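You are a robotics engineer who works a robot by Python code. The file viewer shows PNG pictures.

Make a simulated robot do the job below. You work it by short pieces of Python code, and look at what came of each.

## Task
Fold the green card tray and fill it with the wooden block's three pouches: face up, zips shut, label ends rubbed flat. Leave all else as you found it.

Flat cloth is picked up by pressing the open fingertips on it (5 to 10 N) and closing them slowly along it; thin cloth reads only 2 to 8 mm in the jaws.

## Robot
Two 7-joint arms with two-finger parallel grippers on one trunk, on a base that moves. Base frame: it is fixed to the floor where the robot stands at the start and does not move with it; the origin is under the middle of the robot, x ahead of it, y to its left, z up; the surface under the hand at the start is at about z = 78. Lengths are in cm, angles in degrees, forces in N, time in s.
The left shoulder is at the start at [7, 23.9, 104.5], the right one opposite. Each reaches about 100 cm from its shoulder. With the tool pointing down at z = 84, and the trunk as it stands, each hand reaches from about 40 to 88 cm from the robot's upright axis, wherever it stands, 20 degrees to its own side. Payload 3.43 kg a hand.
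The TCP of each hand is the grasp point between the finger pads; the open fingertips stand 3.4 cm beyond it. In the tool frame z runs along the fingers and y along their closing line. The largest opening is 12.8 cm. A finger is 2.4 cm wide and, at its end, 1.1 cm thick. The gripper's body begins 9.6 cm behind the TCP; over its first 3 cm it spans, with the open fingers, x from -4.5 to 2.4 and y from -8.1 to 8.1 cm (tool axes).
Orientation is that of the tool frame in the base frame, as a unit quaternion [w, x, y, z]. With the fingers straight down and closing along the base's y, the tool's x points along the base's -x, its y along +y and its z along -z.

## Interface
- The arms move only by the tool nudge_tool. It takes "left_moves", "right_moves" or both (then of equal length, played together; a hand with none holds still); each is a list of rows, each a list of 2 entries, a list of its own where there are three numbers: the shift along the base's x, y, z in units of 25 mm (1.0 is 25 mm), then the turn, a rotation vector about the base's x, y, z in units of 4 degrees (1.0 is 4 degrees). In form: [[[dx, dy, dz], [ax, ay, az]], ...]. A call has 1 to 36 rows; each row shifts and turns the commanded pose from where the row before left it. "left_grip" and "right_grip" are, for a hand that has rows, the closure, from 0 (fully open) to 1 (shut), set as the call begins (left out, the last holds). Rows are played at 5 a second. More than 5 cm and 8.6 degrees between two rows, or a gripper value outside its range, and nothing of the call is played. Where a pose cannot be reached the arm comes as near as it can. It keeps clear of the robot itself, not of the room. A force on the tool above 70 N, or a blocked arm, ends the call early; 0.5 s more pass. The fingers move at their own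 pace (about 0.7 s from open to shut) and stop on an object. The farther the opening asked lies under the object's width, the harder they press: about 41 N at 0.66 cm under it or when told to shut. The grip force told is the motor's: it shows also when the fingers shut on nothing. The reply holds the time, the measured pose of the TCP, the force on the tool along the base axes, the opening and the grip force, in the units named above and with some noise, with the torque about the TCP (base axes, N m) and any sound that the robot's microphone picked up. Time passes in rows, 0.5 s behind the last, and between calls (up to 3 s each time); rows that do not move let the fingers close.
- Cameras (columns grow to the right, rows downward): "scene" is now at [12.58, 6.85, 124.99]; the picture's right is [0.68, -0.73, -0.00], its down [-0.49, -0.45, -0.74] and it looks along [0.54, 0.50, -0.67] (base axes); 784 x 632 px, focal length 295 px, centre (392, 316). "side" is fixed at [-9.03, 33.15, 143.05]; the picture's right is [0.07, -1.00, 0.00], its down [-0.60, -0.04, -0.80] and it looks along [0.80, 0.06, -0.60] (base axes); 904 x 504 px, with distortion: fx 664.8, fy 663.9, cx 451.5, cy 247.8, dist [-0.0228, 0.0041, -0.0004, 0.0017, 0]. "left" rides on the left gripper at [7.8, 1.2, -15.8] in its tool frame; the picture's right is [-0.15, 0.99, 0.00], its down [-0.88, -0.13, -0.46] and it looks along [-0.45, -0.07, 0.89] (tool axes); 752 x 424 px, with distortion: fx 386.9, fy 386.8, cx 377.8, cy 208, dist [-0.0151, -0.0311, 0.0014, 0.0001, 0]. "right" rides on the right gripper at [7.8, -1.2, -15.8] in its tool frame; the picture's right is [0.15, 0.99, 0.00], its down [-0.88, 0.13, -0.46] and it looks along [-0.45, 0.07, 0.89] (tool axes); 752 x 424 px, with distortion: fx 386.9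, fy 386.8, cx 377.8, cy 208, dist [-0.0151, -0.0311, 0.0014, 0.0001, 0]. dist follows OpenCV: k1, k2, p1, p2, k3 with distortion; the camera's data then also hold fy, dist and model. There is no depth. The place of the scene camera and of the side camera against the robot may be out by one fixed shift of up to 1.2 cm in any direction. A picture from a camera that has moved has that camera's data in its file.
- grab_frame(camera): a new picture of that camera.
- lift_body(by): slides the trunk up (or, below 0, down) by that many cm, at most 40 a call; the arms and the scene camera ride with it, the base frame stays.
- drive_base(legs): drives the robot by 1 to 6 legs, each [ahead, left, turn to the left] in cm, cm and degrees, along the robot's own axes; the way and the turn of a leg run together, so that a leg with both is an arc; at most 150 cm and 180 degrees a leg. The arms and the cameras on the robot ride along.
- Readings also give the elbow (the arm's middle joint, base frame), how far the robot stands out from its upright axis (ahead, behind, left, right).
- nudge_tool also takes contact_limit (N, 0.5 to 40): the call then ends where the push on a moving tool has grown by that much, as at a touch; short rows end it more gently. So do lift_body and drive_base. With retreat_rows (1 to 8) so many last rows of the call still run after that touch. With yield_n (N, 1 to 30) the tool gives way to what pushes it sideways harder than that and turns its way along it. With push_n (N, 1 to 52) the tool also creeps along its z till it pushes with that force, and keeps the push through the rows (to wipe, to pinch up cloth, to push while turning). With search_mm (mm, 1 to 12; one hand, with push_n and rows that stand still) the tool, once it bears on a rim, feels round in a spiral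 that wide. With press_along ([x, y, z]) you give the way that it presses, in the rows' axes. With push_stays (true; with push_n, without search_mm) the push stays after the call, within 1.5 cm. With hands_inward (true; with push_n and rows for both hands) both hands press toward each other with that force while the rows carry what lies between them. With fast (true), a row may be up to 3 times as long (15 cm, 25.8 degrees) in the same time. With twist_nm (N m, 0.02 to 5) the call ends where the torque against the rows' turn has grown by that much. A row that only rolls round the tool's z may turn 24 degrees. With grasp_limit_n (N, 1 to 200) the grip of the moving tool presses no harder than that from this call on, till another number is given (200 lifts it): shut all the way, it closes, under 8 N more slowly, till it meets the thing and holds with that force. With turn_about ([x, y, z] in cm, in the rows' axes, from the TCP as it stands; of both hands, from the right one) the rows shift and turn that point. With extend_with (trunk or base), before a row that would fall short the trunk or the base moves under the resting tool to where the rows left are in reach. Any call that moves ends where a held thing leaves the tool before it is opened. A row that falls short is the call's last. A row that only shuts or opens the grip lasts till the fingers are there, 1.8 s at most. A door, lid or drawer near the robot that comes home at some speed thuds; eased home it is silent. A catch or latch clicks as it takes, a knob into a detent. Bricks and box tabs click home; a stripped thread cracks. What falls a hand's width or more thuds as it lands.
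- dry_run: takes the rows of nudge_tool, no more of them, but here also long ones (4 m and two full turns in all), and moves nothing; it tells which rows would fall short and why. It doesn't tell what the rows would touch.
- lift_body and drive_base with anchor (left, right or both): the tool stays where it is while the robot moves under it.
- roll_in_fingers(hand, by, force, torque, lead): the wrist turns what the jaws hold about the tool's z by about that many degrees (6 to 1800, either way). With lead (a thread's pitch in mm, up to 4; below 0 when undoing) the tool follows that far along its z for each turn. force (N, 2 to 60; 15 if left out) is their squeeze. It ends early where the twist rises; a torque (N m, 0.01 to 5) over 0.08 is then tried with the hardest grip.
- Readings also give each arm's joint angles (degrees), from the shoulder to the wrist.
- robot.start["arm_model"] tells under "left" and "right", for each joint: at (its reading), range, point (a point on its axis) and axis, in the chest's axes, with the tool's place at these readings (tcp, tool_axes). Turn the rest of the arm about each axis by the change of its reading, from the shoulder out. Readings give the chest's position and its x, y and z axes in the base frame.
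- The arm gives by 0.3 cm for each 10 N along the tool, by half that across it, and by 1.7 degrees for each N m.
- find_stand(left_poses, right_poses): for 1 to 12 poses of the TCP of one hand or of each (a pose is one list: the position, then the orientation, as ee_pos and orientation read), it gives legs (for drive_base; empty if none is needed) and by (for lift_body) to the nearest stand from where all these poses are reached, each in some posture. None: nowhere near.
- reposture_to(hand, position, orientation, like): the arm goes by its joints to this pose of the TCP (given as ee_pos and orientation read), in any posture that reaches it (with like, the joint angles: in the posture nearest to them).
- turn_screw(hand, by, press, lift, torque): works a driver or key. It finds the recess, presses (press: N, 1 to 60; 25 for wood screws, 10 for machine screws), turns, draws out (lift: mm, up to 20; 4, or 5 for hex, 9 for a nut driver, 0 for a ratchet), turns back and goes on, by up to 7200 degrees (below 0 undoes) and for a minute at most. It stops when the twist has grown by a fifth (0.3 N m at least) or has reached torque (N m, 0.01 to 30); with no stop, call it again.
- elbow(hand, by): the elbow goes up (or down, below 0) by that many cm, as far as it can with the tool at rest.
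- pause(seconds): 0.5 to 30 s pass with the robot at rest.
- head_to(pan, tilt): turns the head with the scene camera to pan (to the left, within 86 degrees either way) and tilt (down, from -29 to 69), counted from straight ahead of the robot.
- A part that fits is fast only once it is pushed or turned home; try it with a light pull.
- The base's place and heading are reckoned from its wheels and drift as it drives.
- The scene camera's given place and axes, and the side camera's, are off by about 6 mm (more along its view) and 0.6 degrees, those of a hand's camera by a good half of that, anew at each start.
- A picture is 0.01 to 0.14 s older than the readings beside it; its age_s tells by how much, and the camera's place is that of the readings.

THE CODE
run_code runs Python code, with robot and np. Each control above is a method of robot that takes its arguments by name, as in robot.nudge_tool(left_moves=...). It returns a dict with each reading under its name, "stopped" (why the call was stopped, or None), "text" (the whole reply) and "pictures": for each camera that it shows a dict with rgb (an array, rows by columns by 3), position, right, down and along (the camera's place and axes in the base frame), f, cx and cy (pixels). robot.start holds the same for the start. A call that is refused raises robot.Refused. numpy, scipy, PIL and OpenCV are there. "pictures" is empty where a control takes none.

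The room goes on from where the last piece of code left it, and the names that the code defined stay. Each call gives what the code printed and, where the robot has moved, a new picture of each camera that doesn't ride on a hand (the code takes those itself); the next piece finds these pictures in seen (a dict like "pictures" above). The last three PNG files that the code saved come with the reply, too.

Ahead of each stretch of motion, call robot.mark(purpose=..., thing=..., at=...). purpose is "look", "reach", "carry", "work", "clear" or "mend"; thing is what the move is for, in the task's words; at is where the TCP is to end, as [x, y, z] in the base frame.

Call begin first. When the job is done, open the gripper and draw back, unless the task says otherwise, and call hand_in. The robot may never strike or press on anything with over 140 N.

Request:
begin()

```text
The code runs in /workdir/runs/start0.
clock: 0.0
left_ee_pos: [39.24, 42.41, 98.03]
left_orientation: [-0.001, 0.0, 1.0, 0.0]
left_contact_force: [-0.7, -0.2, -0.3]
left_torque: [0.0, -0.02, 0.01]
left_gripper_width: 12.79
left_grip_force: 0.1
left_joint angles: [91.3, 77.1, -58.4, 127.5, 111.5, -115.2, 55.3]
left_elbow: [19.3, 64.75, 106.26]
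right_ee_pos: [59.73, 7.28, 95.0]
right_orientation: [0.0, 0.0, 1.0, 0.0]
right_contact_force: [0.1, 0.8, -0.4]
right_torque: [0.04, -0.02, -0.05]
right_gripper_width: 12.81
right_grip_force: 0.1
right_joint angles: [88.4, 1.7, -64.0, 81.6, 83.9, -115.3, 78.1]
right_elbow: [49.83, -22.63, 104.6]
trunk travel left (down, up): [-52.5, 41.5]
robot x, y, heading: [0.14, 0.31, -0.2]
stands out: [64.5, 29.9, 73.2, 31.0]
chest position: [0.4, 0.35, 104.49]
chest axes: [[1.0, 0.0, -0.0037], [0.0, 1.0, -0.0021], [0.0037, 0.0021, 1.0]]
head pan, tilt: [42.7, 41.9]
at 0 s; pictures: scene, side
```

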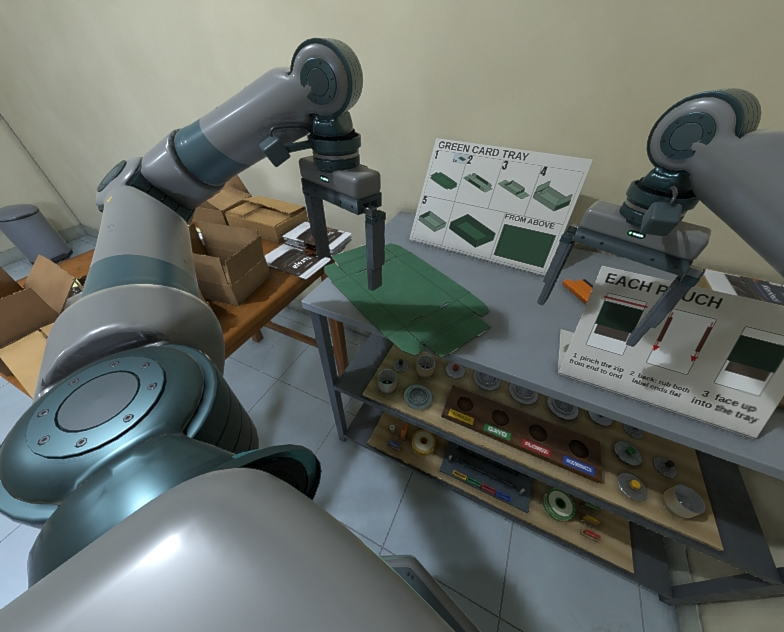

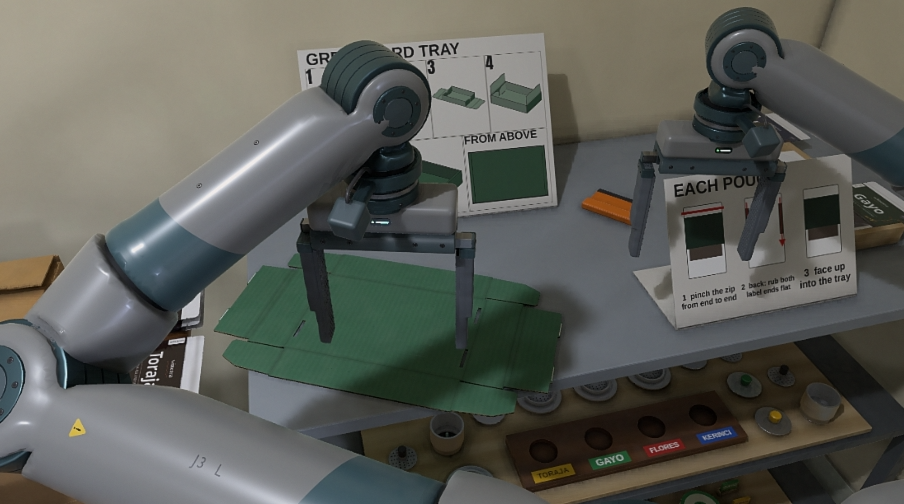

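```python
from PIL import Image
import cv2, json
print(robot.start.keys())
print({k:v for k,v in robot.start.items() if k not in ('pictures','text')})
P={}
for c in ['scene','side','left','right']:
    r=robot.grab_frame(camera=c)
    P[c]=r['pictures'][c]
    print(c,{k:v for k,v in P[c].items() if k!='rgb'})
Image.fromarray(P['left']['rgb']).resize((1504,848),Image.LANCZOS).save('l.png')
Image.fromarray(P['right']['rgb']).resize((1504,848),Image.LANCZOS).save('r.png')
Image.fromarray(P['scene']['rgb']).crop((400,125,600,285)).resize((1400,1120),Image.LANCZOS).save('s.png')
```

```text
dict_keys(['stopped', 'text', 'clock', 'left_ee_pos', 'left_orientation', 'left_contact_force', 'left_torque', 'left_gripper_width', 'left_grip_force', 'left_joint angles', 'left_elbow', 'right_ee_pos', 'right_orientation', 'right_contact_force', 'right_torque', 'right_gripper_width', 'right_grip_force', 'right_joint angles', 'right_elbow', 'trunk travel left (down, up)', 'robot x, y, heading', 'stands out', 'chest position', 'chest axes', 'head pan, tilt', 'pictures', 'arm_model'])
{'stopped': None, 'clock': 0.0, 'left_ee_pos': [39.24, 42.41, 98.03], 'left_orientation': [-0.001, 0.0, 1.0, 0.0], 'left_contact_force': [-0.7, -0.2, -0.3], 'left_torque': [0.0, -0.02, 0.01], 'left_gripper_width': 12.79, 'left_grip_force': 0.1, 'left_joint angles': [91.3, 77.1, -58.4, 127.5, 111.5, -115.2, 55.3], 'left_elbow': [19.3, 64.75, 106.26], 'right_ee_pos': [59.73, 7.28, 95.0], 'right_orientation': [0.0, 0.0, 1.0, 0.0], 'right_contact_force': [0.1, 0.8, -0.4], 'right_torque': [0.04, -0.02, -0.05], 'right_gripper_width': 12.81, 'right_grip_force': 0.1, 'right_joint angles': [88.4, 1.7, -64.0, 81.6, 83.9, -115.3, 78.1], 'right_elbow': [49.83, -22.63, 104.6], 'trunk travel left (down, up)': [-52.5, 41.5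], 'robot x, y, heading': [0.14, 0.31, -0.2], 'stands out': [64.5, 29.9, 73.2, 31.0], 'chest position': [0.4, 0.35, 104.49], 'chest axes': [[1.0, 0.0, -0.0037], [0.0, 1.0, -0.0021], [0.0037, 0.0021, 1.0]], 'head pan, tilt': [42.7, 41.9], 'arm_model': {'left': {'at': [91.26, 77.09, -58.44, 127.47, 111.45, -115.24, 55.32], 'range': [[-66.0, 170.0], [-23.0, 147.0], [-147.0, 147.0], [2.0, 144.0], [-164.0, 164.0], [-115.0, 115.0], [-172.0, 172.0]], 'point': [[6.61, 16.11, 0.09], [6.61, 23.72, 0.11], [9.49, 36.25, 0.21], [18.85, 64.86, 2.22], [26.57, 58.98, 7.92], [38.3, 41.92, 17.7], [38.33, 41.94, 12.2]], 'axis': [[0.0, -1.0, -0.0021], [-0.0256, -0.0021, 0.9997], [-0.2234, -0.9747, -0.0078], [0.5318, -0.1152, -0.839], [-0.5124, 0.745, -0.4271], [-0.822, -0.5694, -0.007], [-0.0062, -0.0034, 1.0]], 'slides': [False, False, False, False, False, False, False], 'tcp': [38.44, 42.0, -5.9], 'tool_axes': [[-1.0, -0.0006, -0.0062], [-0.0006, 1.0, 0.0034], [0.0062, 0.0034, -1.0]]}, 'right': {'at': [88.38, 1.65, -63.99, 81.55, 83.94, -115.31, 78.1], 'range': [[-66.0, 170.0], [-23.0, 147.0], [-147.0, 147.0], [2.0, 144.0], [-164.0, 164.0], [-115.0, 115.0], [-172.0, 172.0]], 'point': [[6.61, -16.55, 0.03], [6.61, -24.16, 0.01], [19.46, -24.53, -0.31], [49.54, -22.47, 0.39], [54.72, -13.47, 4.74], [58.91, 6.75, 14.61], [58.95, 6.76, 9.11]], 'axis': [[0.0, -1.0, -0.0021], [-0.0246, 0.0021, -0.9997], [0.9993, -0.0287, -0.0247], [0.0095, -0.4402, 0.8978], [0.1831, 0.8835, 0.4312], [0.9786, -0.2059, 0.0063], [0.007, 0.0027, -1.0]], 'slides': [False, False, False, False, False, False, False], 'tcp': [59.08, 6.81, -8.99], 'tool_axes': [[-1.0, -0.0004, -0.007], [-0.0004, 1.0, 0.0027], [0.007, 0.0027, -1.0]]}}}
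scene {'position': array([ 12.58,   6.85, 124.99]), 'right': array([ 0.6787, -0.7344, -0.001 ]), 'down': array([-0.4931, -0.4547, -0.7417]), 'along': array([ 0.5443,  0.5038, -0.6708]), 'f': 295.3, 'cx': 392.0, 'cy': 316.0, 'age_s': 0.099}
side {'position': array([ -9.03,  33.15, 143.05]), 'right': array([ 0.0692, -0.9976,  0.    ]), 'down': array([-0.6025, -0.0418, -0.797 ]), 'along': array([ 0.7951,  0.0552, -0.6039]), 'f': 664.8, 'cx': 451.5, 'cy': 247.8, 'fy': 663.9, 'dist': array([-0.0228,  0.0041, -0.0004,  0.0017,  0.    ]), 'model': 'radial', 'age_s': 0.096}
left {'position': array([ 31.27,  43.61, 114.13]), 'right': array([1.466e-01, 9.892e-01, 1.000e-04]), 'down': array([ 0.8803, -0.1305,  0.4562]), 'along': array([ 0.4513, -0.0668, -0.8899]), 'f': 386.9, 'cx': 377.8, 'cy': 208.0, 'fy': 386.8, 'dist': array([-0.0151, -0.0311,  0.0014,  0.0001,  0.    ]), 'model': 'radial', 'age_s': 0.103}
right {'position': array([ 52.06,   6.07, 110.78]), 'right': array([-1.470e-01,  9.892e-01, -4.000e-04]), 'down': array([0.8798, 0.131 , 0.4571]), 'along': array([ 0.4521,  0.0669, -0.8894]), 'f': 386.9, 'cx': 377.8, 'cy': 208.0, 'fy': 386.8, 'dist': array([-0.0151, -0.0311,  0.0014,  0.0001,  0.    ]), 'model': 'radial', 'age_s': 0.095}
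at 0 s; pictures: l.png, r.png, s.png
```

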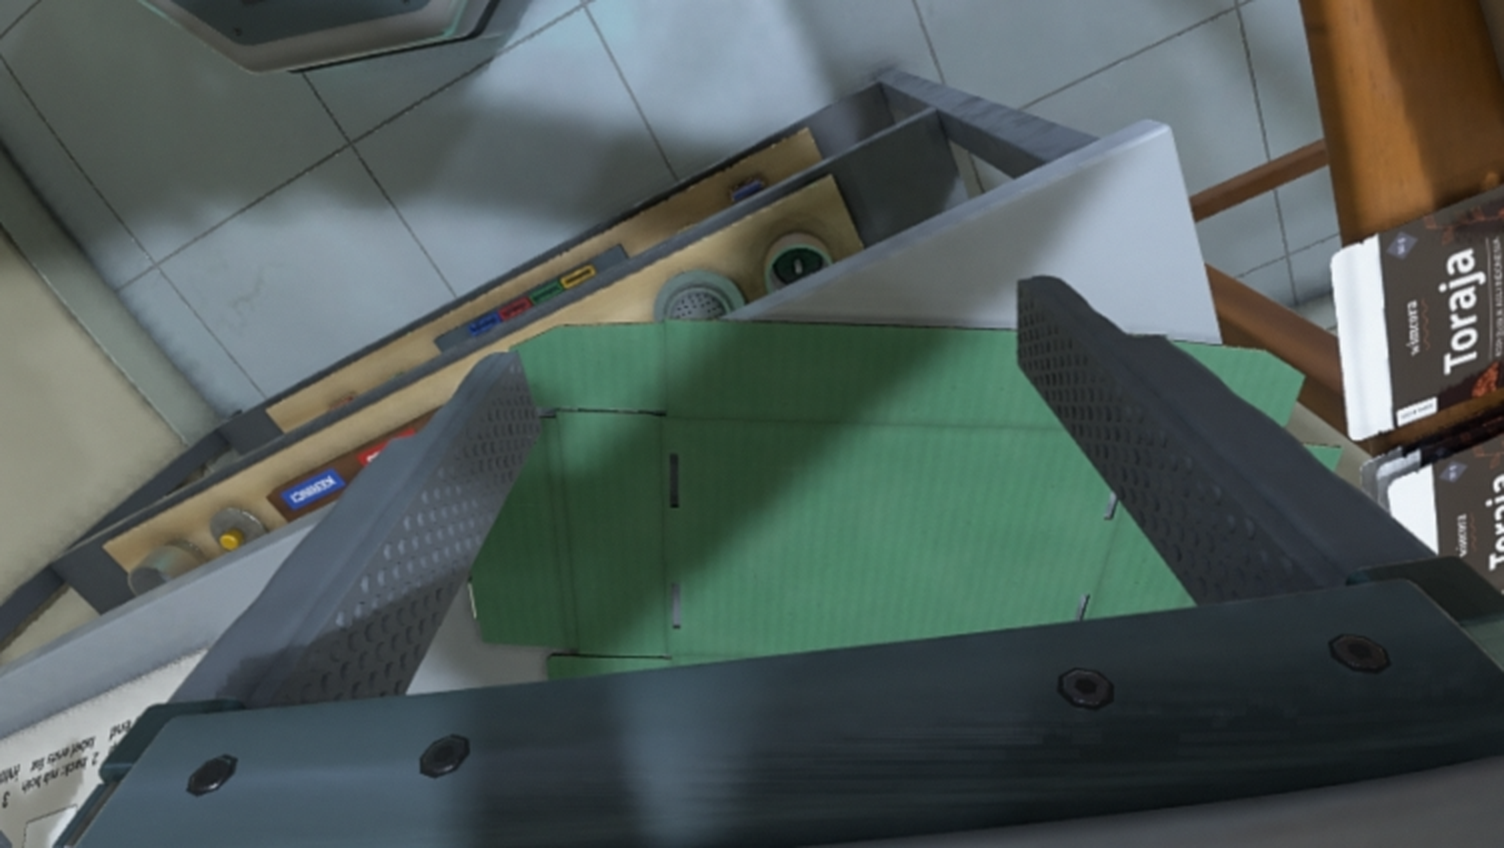

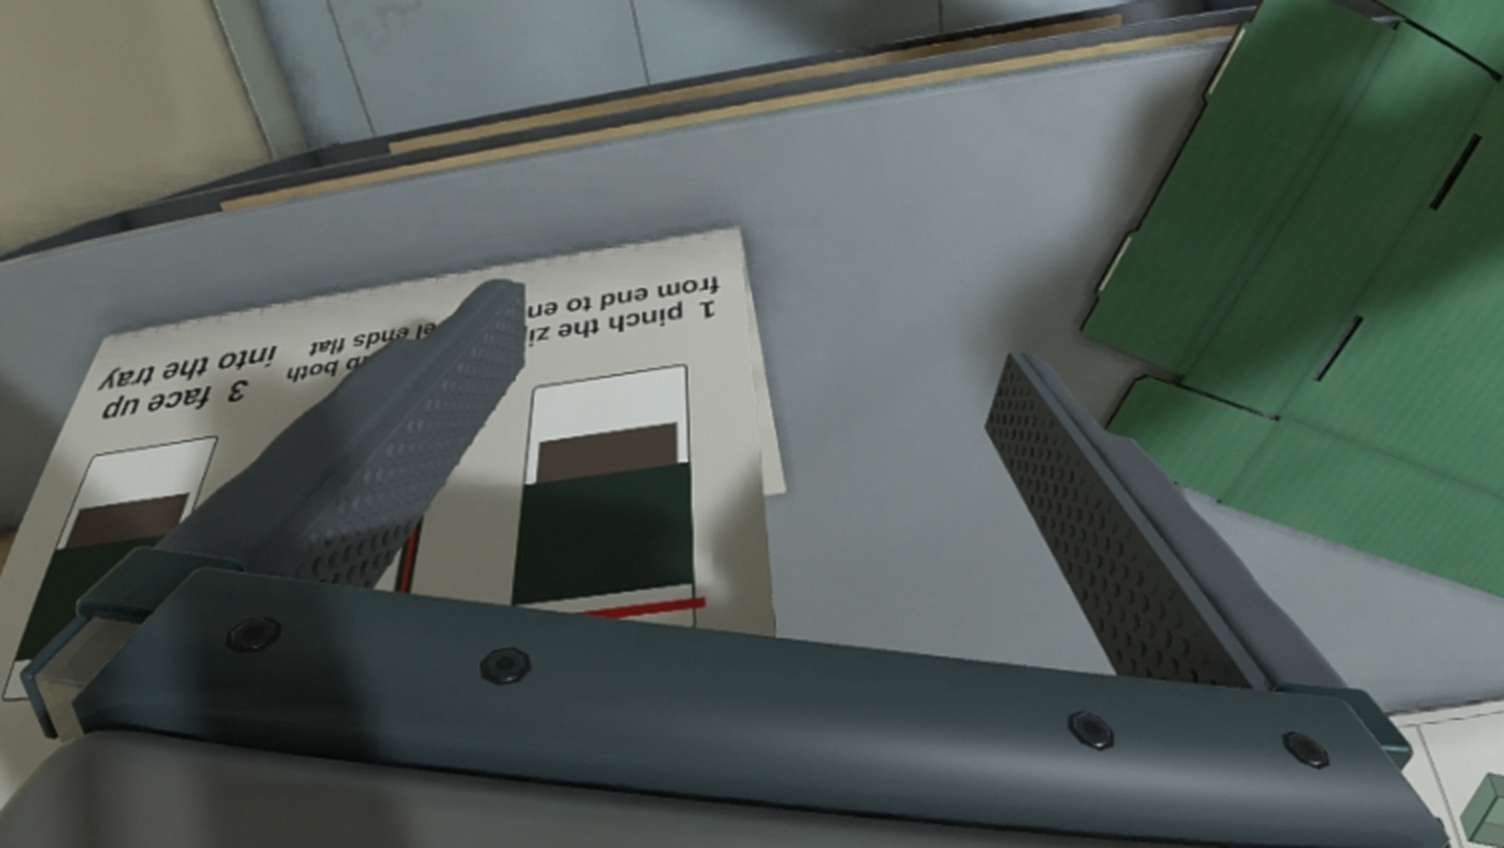

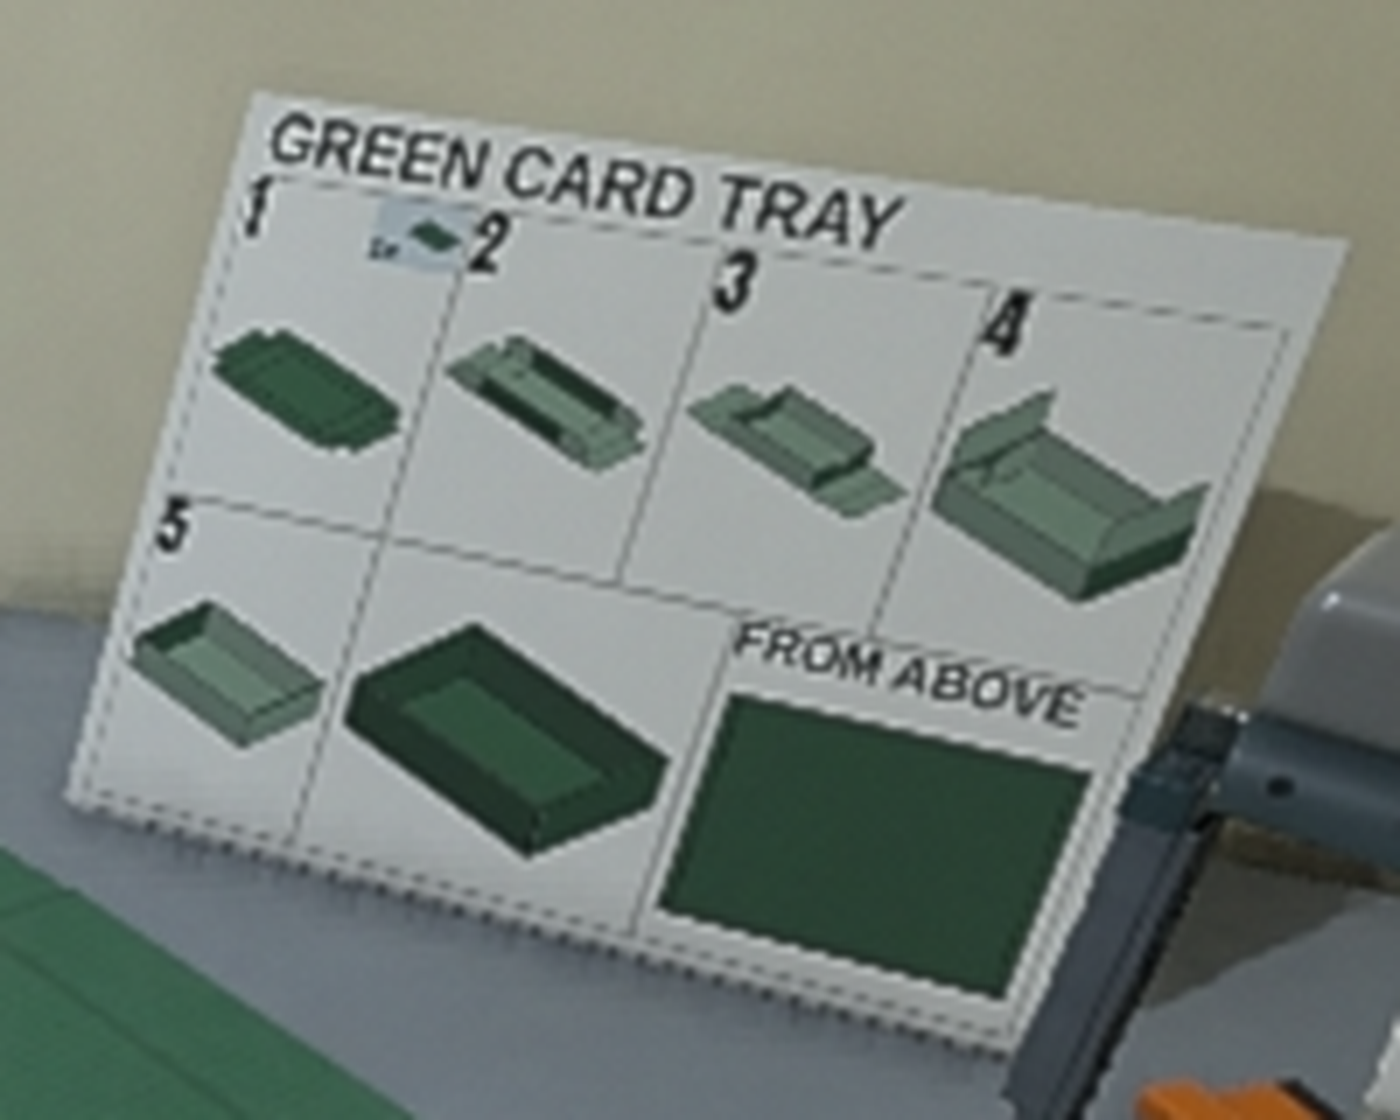

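```python
def crop(p,box,s,name):
    im=Image.fromarray(p['rgb']).crop(box)
    im.resize((int(im.width*s),int(im.height*s)),Image.LANCZOS).save(name)
crop(P['scene'],(540,230,784,450),5,'a.png')
crop(P['side'],(570,100,904,340),4,'b.png')
crop(P['side'],(190,220,590,440),4,'c.png')
```

```text
at 0 s; pictures: a.png, b.png, c.png
```

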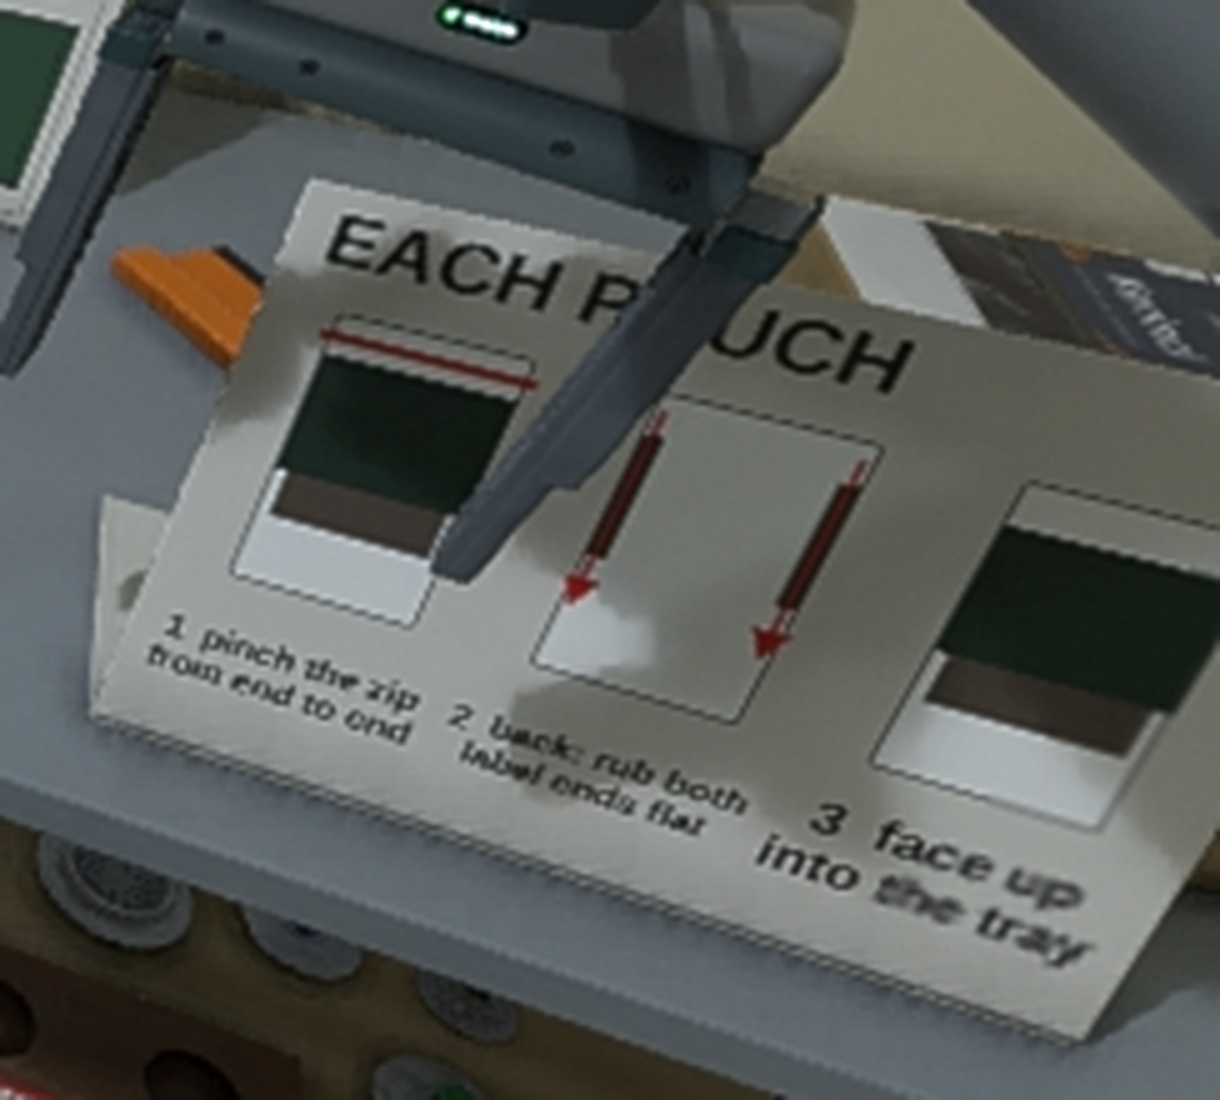

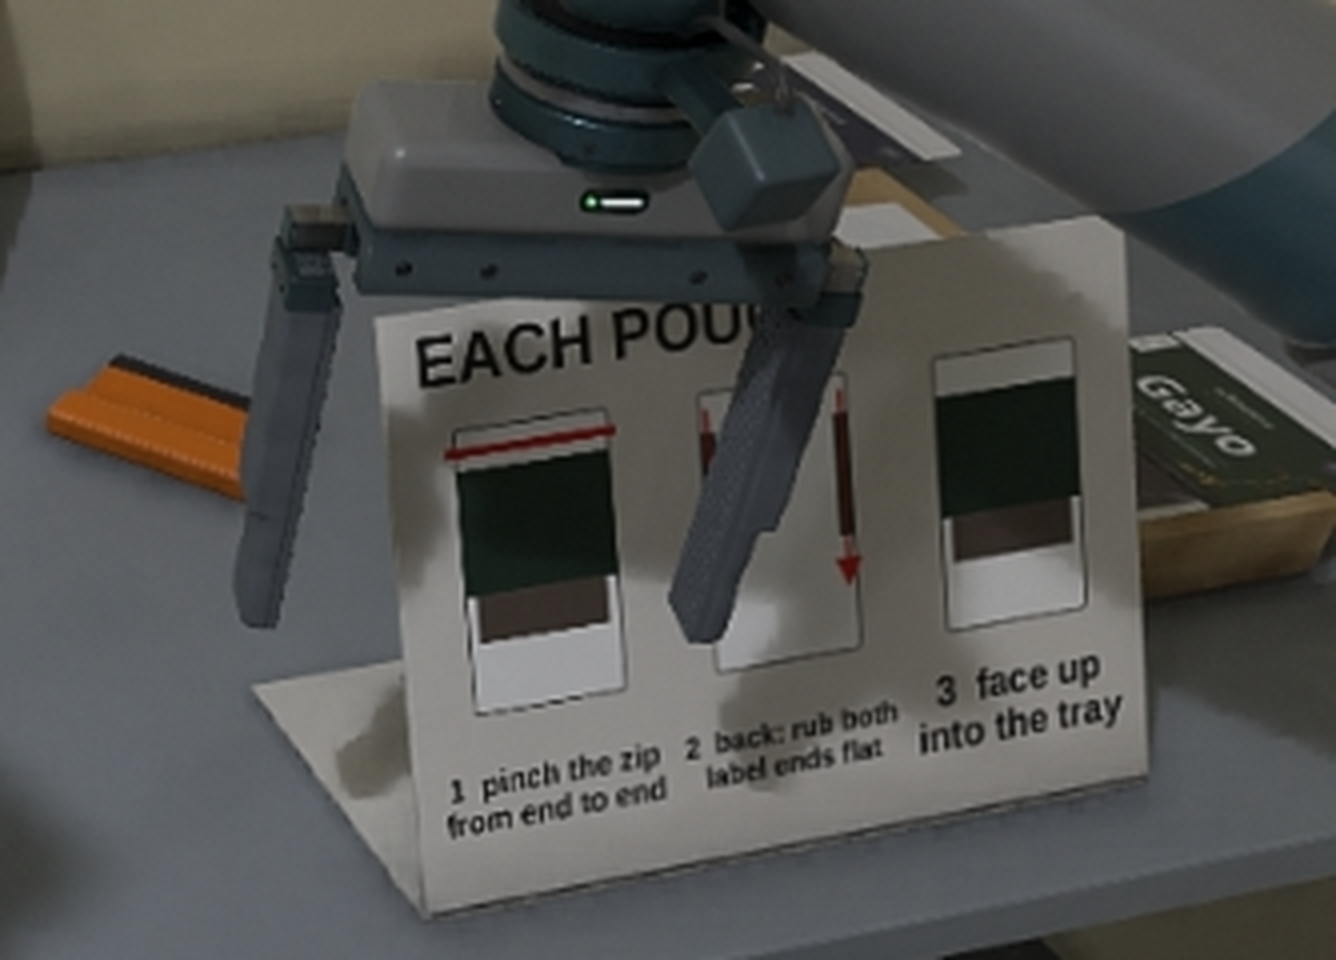

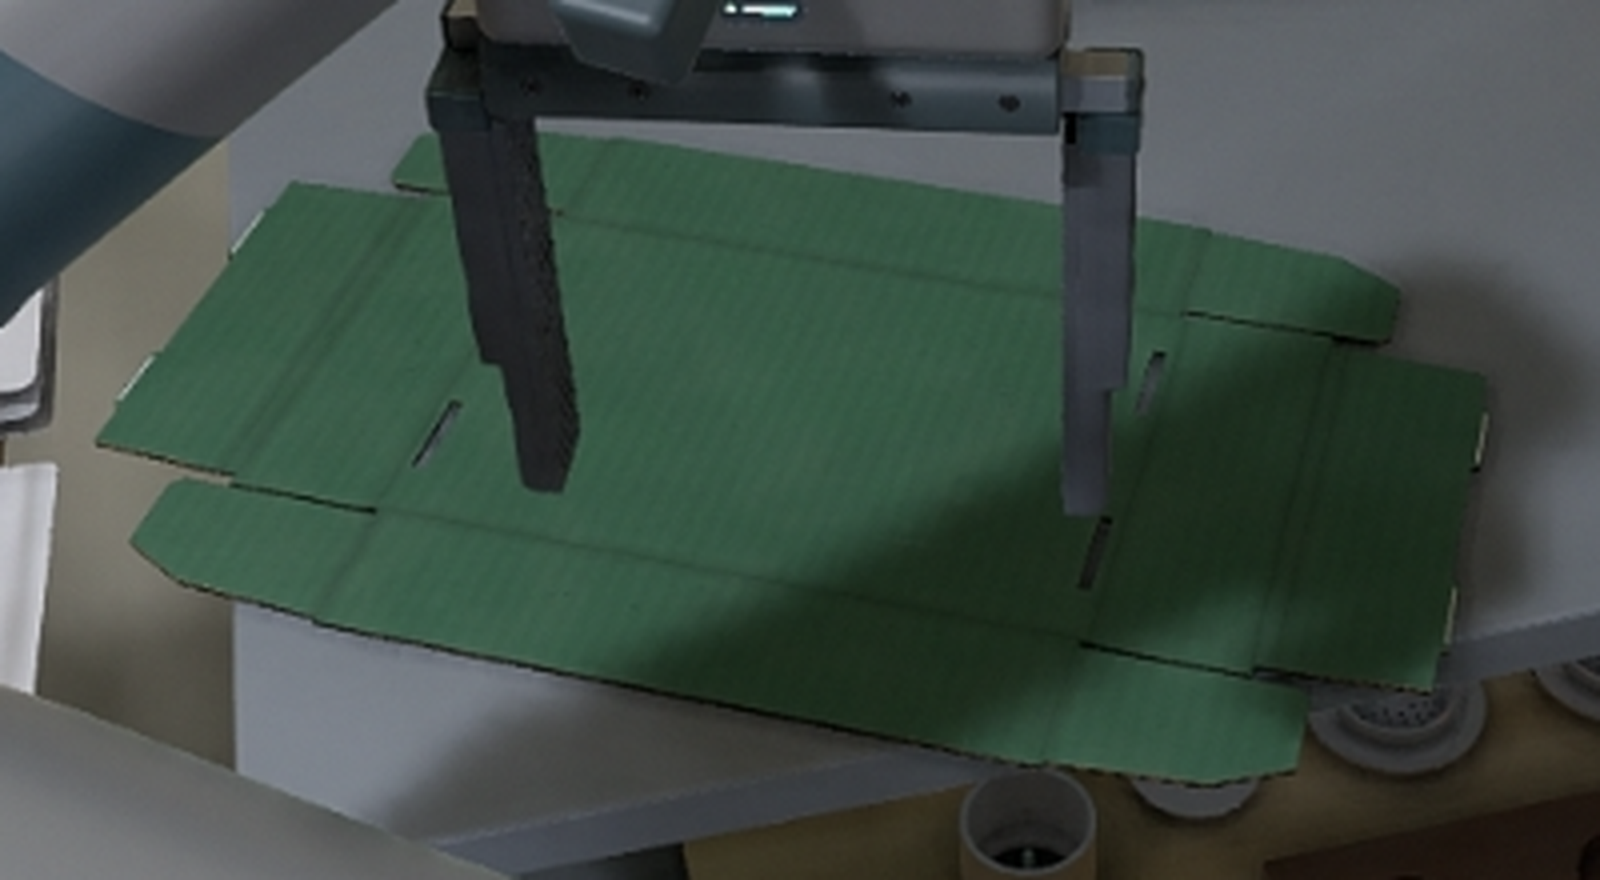

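```python
from scipy.spatial.transform import Rotation as Rot
def ray(p,u,v):
    fy=p.get('fy',p['f'])
    if 'dist' in p:
        K=np.array([[p['f'],0,p['cx']],[0,fy,p['cy']],[0,0,1.]])
        x,y=cv2.undistortPoints(np.array([[[u,v]]],float),K,np.array(p['dist'],float))[0,0]
    else:
        x,y=(u-p['cx'])/p['f'],(v-p['cy'])/fy
    d=np.array(p['right'])*x+np.array(p['down'])*y+np.array(p['along'])
    return np.array(p['position'],float),d/np.linalg.norm(d)
def hit(p,u,v,z=78.):
    o,d=ray(p,u,v); return o+d*(z-o[2])/d[2]
def proj(p,X):
    X=np.atleast_2d(np.array(X,float))-np.array(p['position'])
    c=np.stack([X@p['right'],X@p['down'],X@p['along']],1)
    fy=p.get('fy',p['f'])
    K=np.array([[p['f'],0,p['cx']],[0,fy,p['cy']],[0,0,1.]])
    uv,_=cv2.projectPoints(c,np.zeros(3),np.zeros(3),K,np.array(p.get('dist',np.zeros(5)),float))
    return uv[:,0,:]
def tri(obs):
    A=np.zeros((3,3));b=np.zeros(3);R=[]
    for p,u,v in obs:
        o,d=ray(p,u,v);M=np.eye(3)-np.outer(d,d);A+=M;b+=M@o;R.append((o,M))
    X=np.linalg.solve(A,b)
    return X,[round(float(np.linalg.norm(M@(X-o))),2) for o,M in R]
np.set_printoptions(precision=2,suppress=True,linewidth=150)
P0=dict(P)
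robot.mark(purpose='look',thing='wooden block with pouches',at=[59.73,7.28,95.0])
r=robot.head_to(pan=-5,tilt=33)
print(r['text'])
```

```text
clock: 1.6
left_ee_pos: [39.27, 42.45, 98.01]
left_orientation: [-0.001, 0.0, 1.0, -0.001]
left_contact_force: [0.2, -0.1, 0.4]
left_torque: [0.01, 0.0, 0.0]
left_gripper_width: 12.79
left_grip_force: 0.1
left_joint angles: [91.2, 77.1, -58.5, 127.4, 111.4, -115.2, 55.2]
left_elbow: [19.3, 64.75, 106.26]
right_ee_pos: [59.73, 7.28, 94.99]
right_orientation: [-0.001, 0.0, 1.0, 0.0]
right_contact_force: [0.6, 0.5, 0.2]
right_torque: [-0.01, -0.01, 0.0]
right_gripper_width: 12.81
right_grip_force: 0.0
right_joint angles: [88.4, 1.6, -64.0, 81.5, 84.0, -115.4, 78.1]
right_elbow: [49.83, -22.63, 104.6]
trunk travel left (down, up): [-52.5, 41.5]
robot x, y, heading: [0.14, 0.31, -0.2]
stands out: [64.5, 29.9, 73.2, 31.0]
chest position: [0.4, 0.35, 104.49]
chest axes: [[1.0, 0.0, -0.0037], [0.0, 1.0, -0.0021], [0.0037, 0.0021, 1.0]]
head pan, tilt: [-5.0, 33.0]
at 2 s; pictures: scene, side
```

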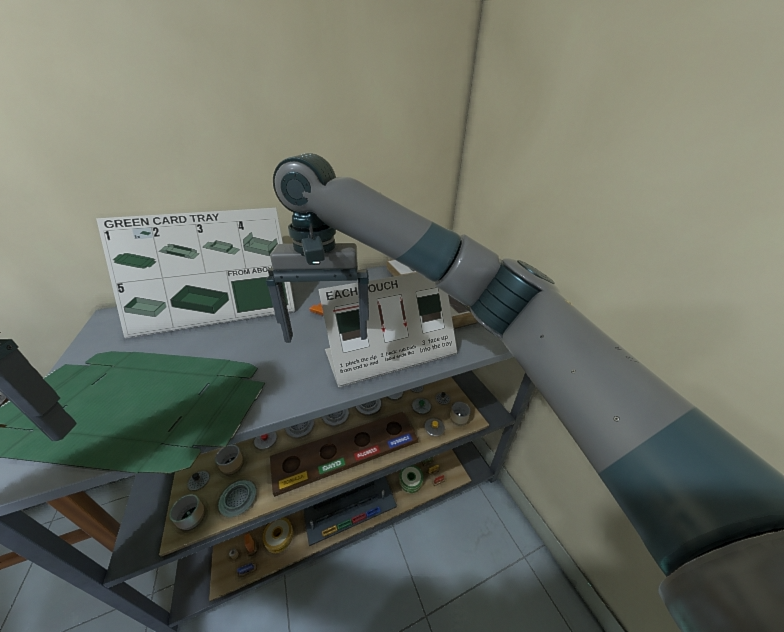

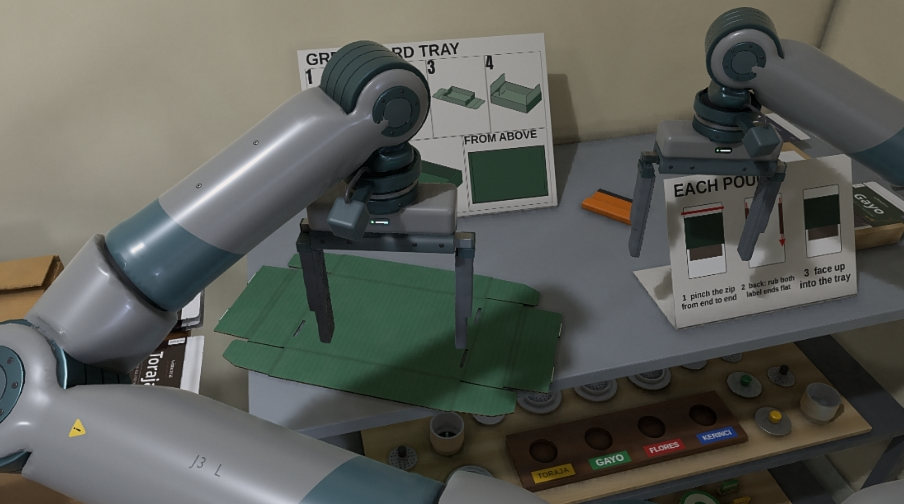

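```python
def topview(p,x0,x1,y0,y1,z,s=20,name=None,grid=5):
    # image: up = +x, left = +y
    H=int((x1-x0)*s);W=int((y1-y0)*s)
    xs=x1-(np.arange(H)+.5)/s; ys=y1-(np.arange(W)+.5)/s
    X,Y=np.meshgrid(xs,ys,indexing='ij')
    pts=np.stack([X,Y,np.full_like(X,z)],-1).reshape(-1,3)-np.array(p['position'])
    c=np.stack([pts@p['right'],pts@p['down'],pts@p['along']],1)
    ok=c[:,2]>1
    x=c[:,0]/np.maximum(c[:,2],1e-3);y=c[:,1]/np.maximum(c[:,2],1e-3)
    r2=x*x+y*y
    if 'dist' in p:
        k1,k2,p1,p2,k3=p['dist']; ok&=r2<1.6
        f=1+k1*r2+k2*r2*r2
        x,y=x*f+2*p1*x*y+p2*(r2+2*x*x),y*f+p1*(r2+2*y*y)+2*p2*x*y
    u=np.where(ok,x*p['f']+p['cx'],-10).reshape(H,W).astype(np.float32);v=np.where(ok,y*p.get('fy',p['f'])+p['cy'],-10).reshape(H,W).astype(np.float32)
    im=cv2.remap(p['rgb'],u,v,cv2.INTER_CUBIC)
    if grid:
        for gx in np.arange(np.ceil(x0/grid)*grid,x1,grid):
            for gy in np.arange(np.ceil(y0/grid)*grid,y1,grid):
                cv2.drawMarker(im,(int((y1-gy)*s),int((x1-gx)*s)),(255,255,0),cv2.MARKER_CROSS,7,1)
            cv2.putText(im,'%g'%gx,(2,int((x1-gx)*s)+4),0,0.5,(255,60,60),1)
        for gy in np.arange(np.ceil(y0/grid)*grid,y1,grid):
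            cv2.putText(im,'%g'%gy,(int((y1-gy)*s)-10,14),0,0.5,(255,60,60),1)
    if name: Image.fromarray(im).save(name)
    return im
topview(P0['side'],25,115,-45,80,78,12,'a.png')
topview(seen['scene'],25,115,-45,80,78,12,'b.png')
topview(P0['left'],25,75,10,80,78.2,20,'c.png');
```

```text
at 2 s; pictures: a.png, b.png, c.png
```

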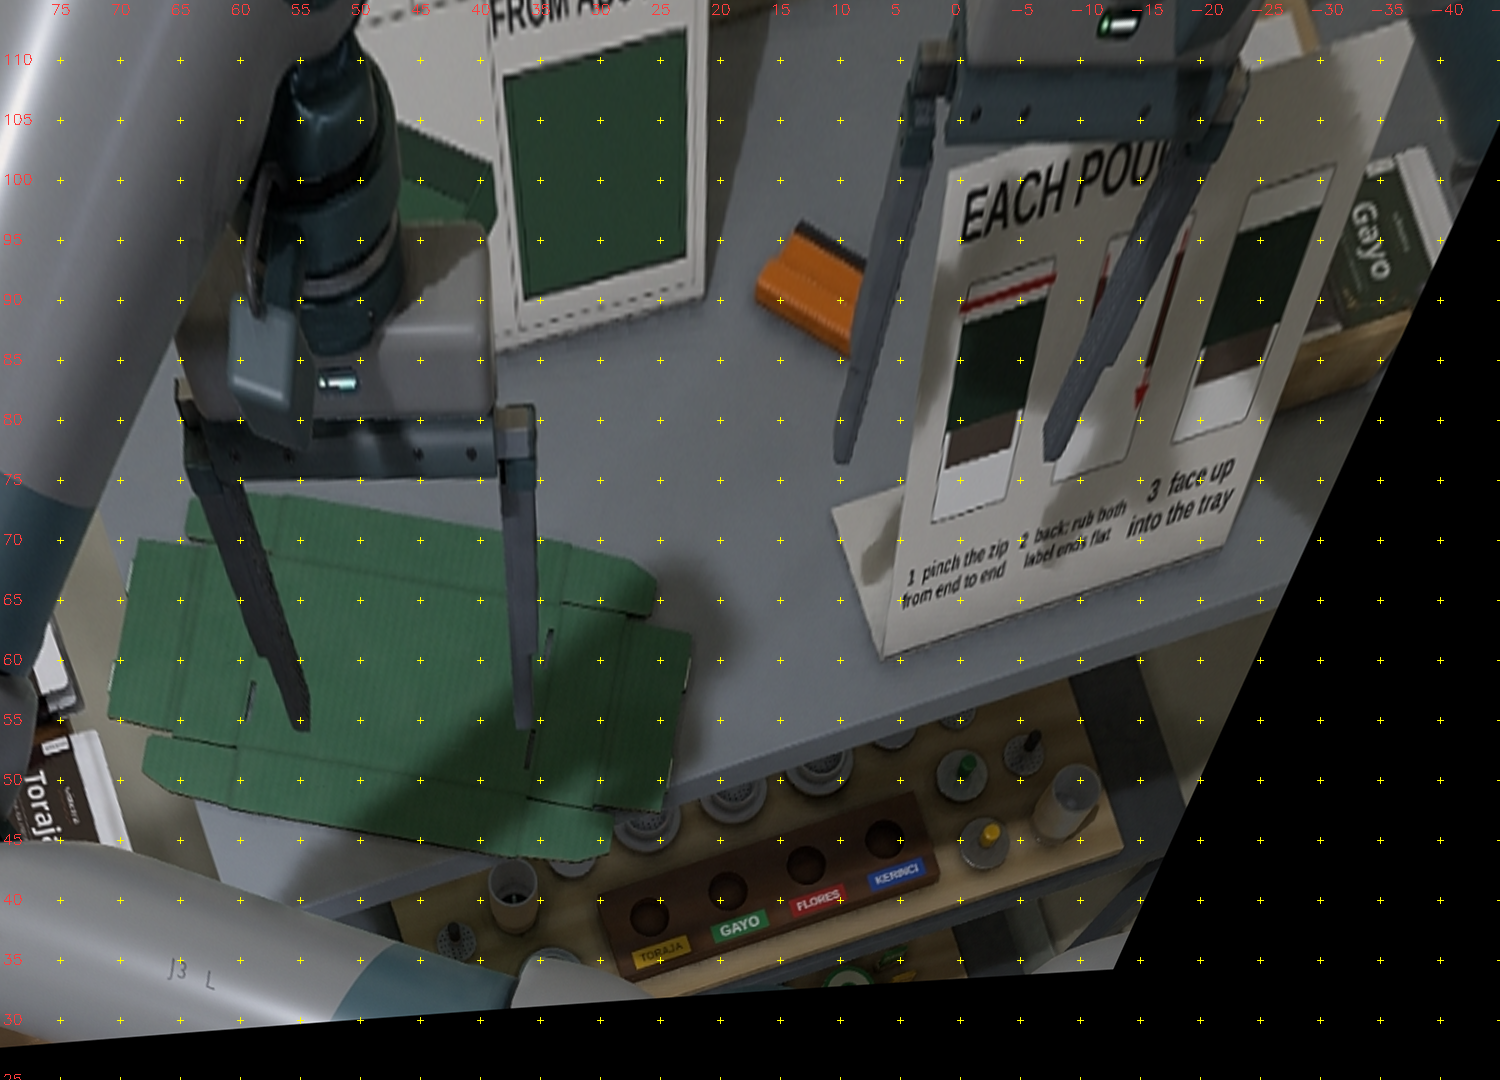

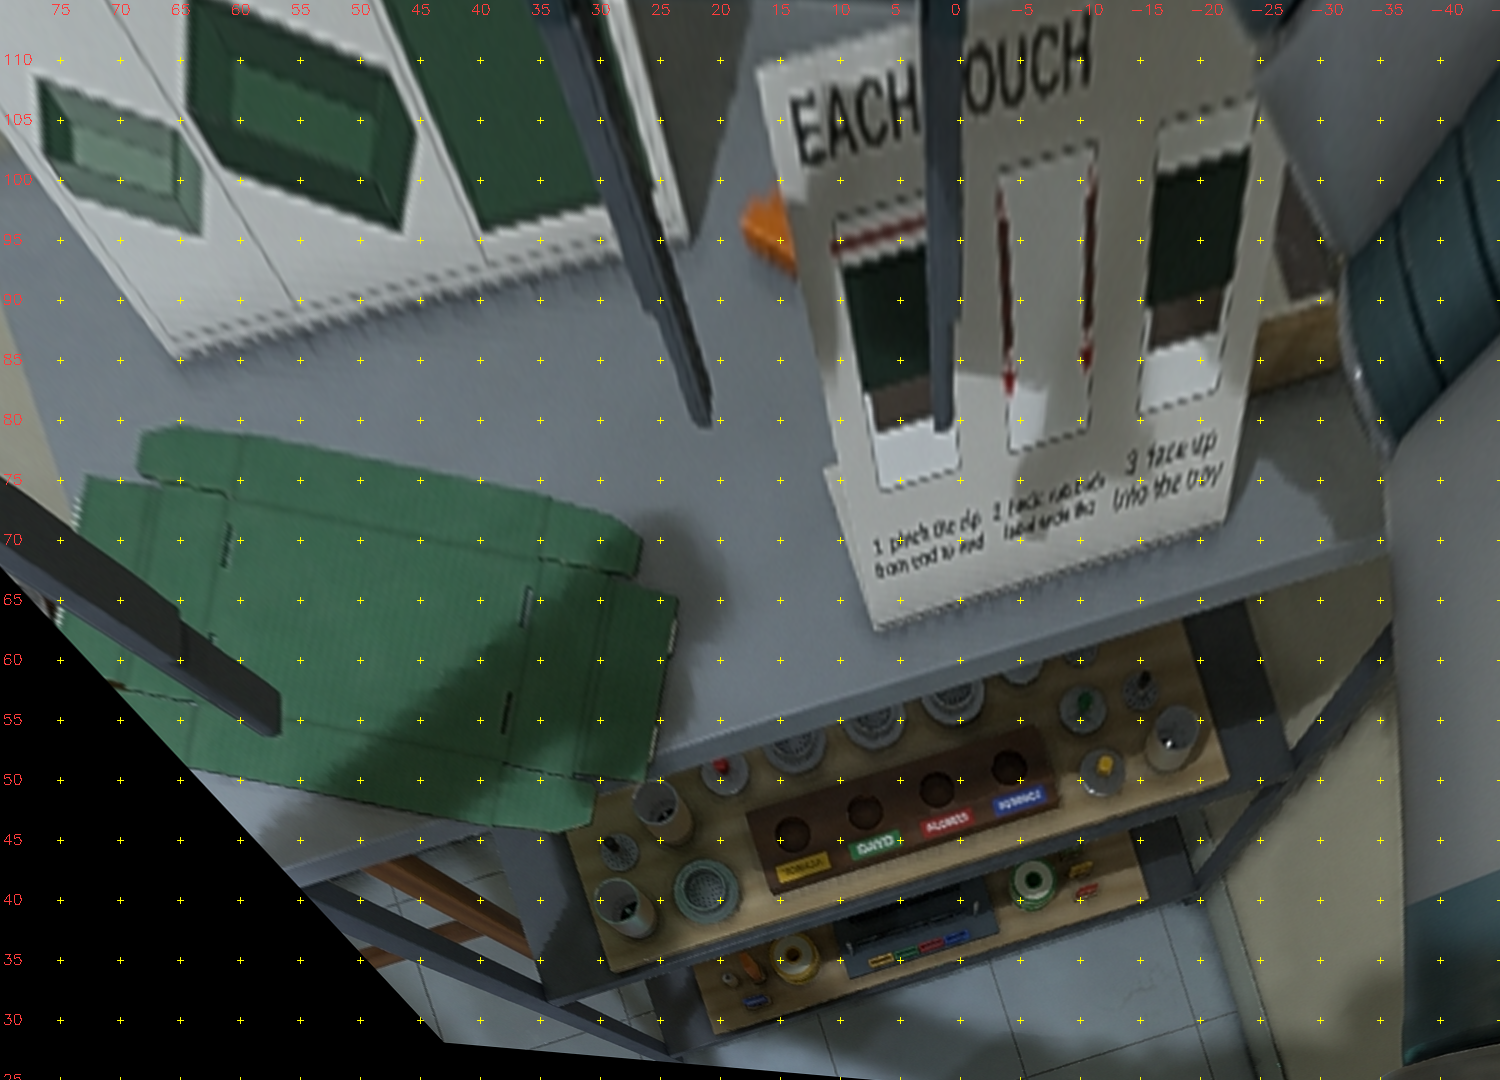

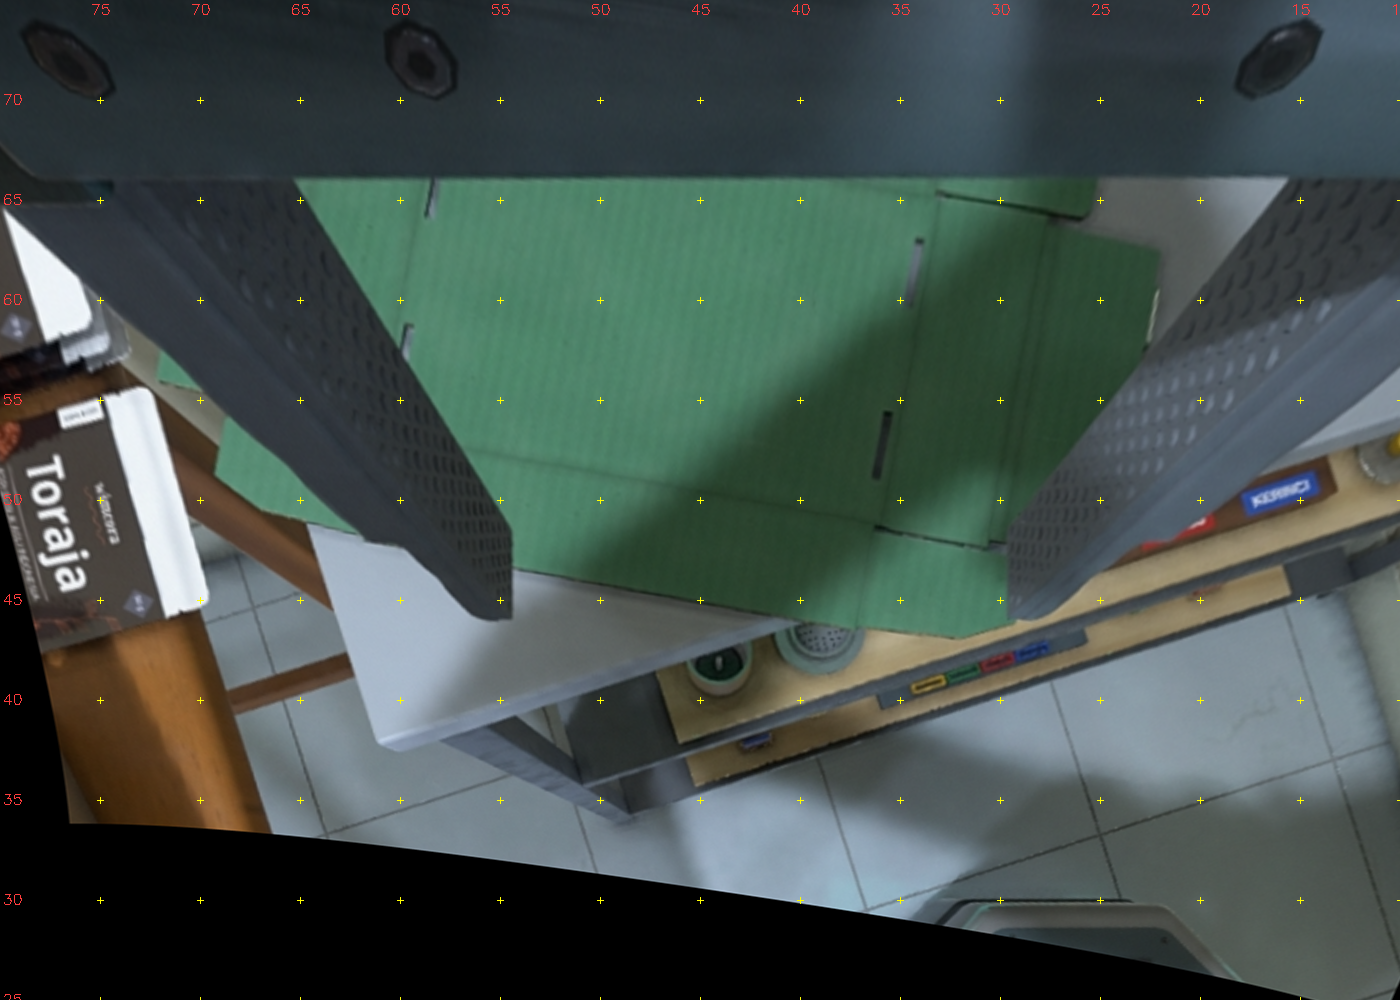

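```python
def avg(cam,n=6):
    ps=[robot.grab_frame(camera=cam)['pictures'][cam] for i in range(n)]
    p=dict(ps[-1]); p['rgb']=np.mean([q['rgb'].astype(float) for q in ps],0).round().astype(np.uint8)
    for k in ['position','right','down','along']: p[k]=np.mean([q[k] for q in ps],0)
    return p
def bright(p,g=0.7):
    q=dict(p); q['rgb']=(255*(p['rgb']/255.)**g).astype(np.uint8); return q
A={c:avg(c) for c in ['left','right','side','scene']}
for c,n in [('left','a.png'),('right','b.png'),('side','c.png')]:
    topview(bright(A[c]),40,75,17,47,78.2,36,n,grid=2.5)
print(robot.grab_frame(camera='side').keys())
```

```text
dict_keys(['stopped', 'text', 'taken', 'pictures'])
at 2 s; pictures: a.png, b.png, c.png
```

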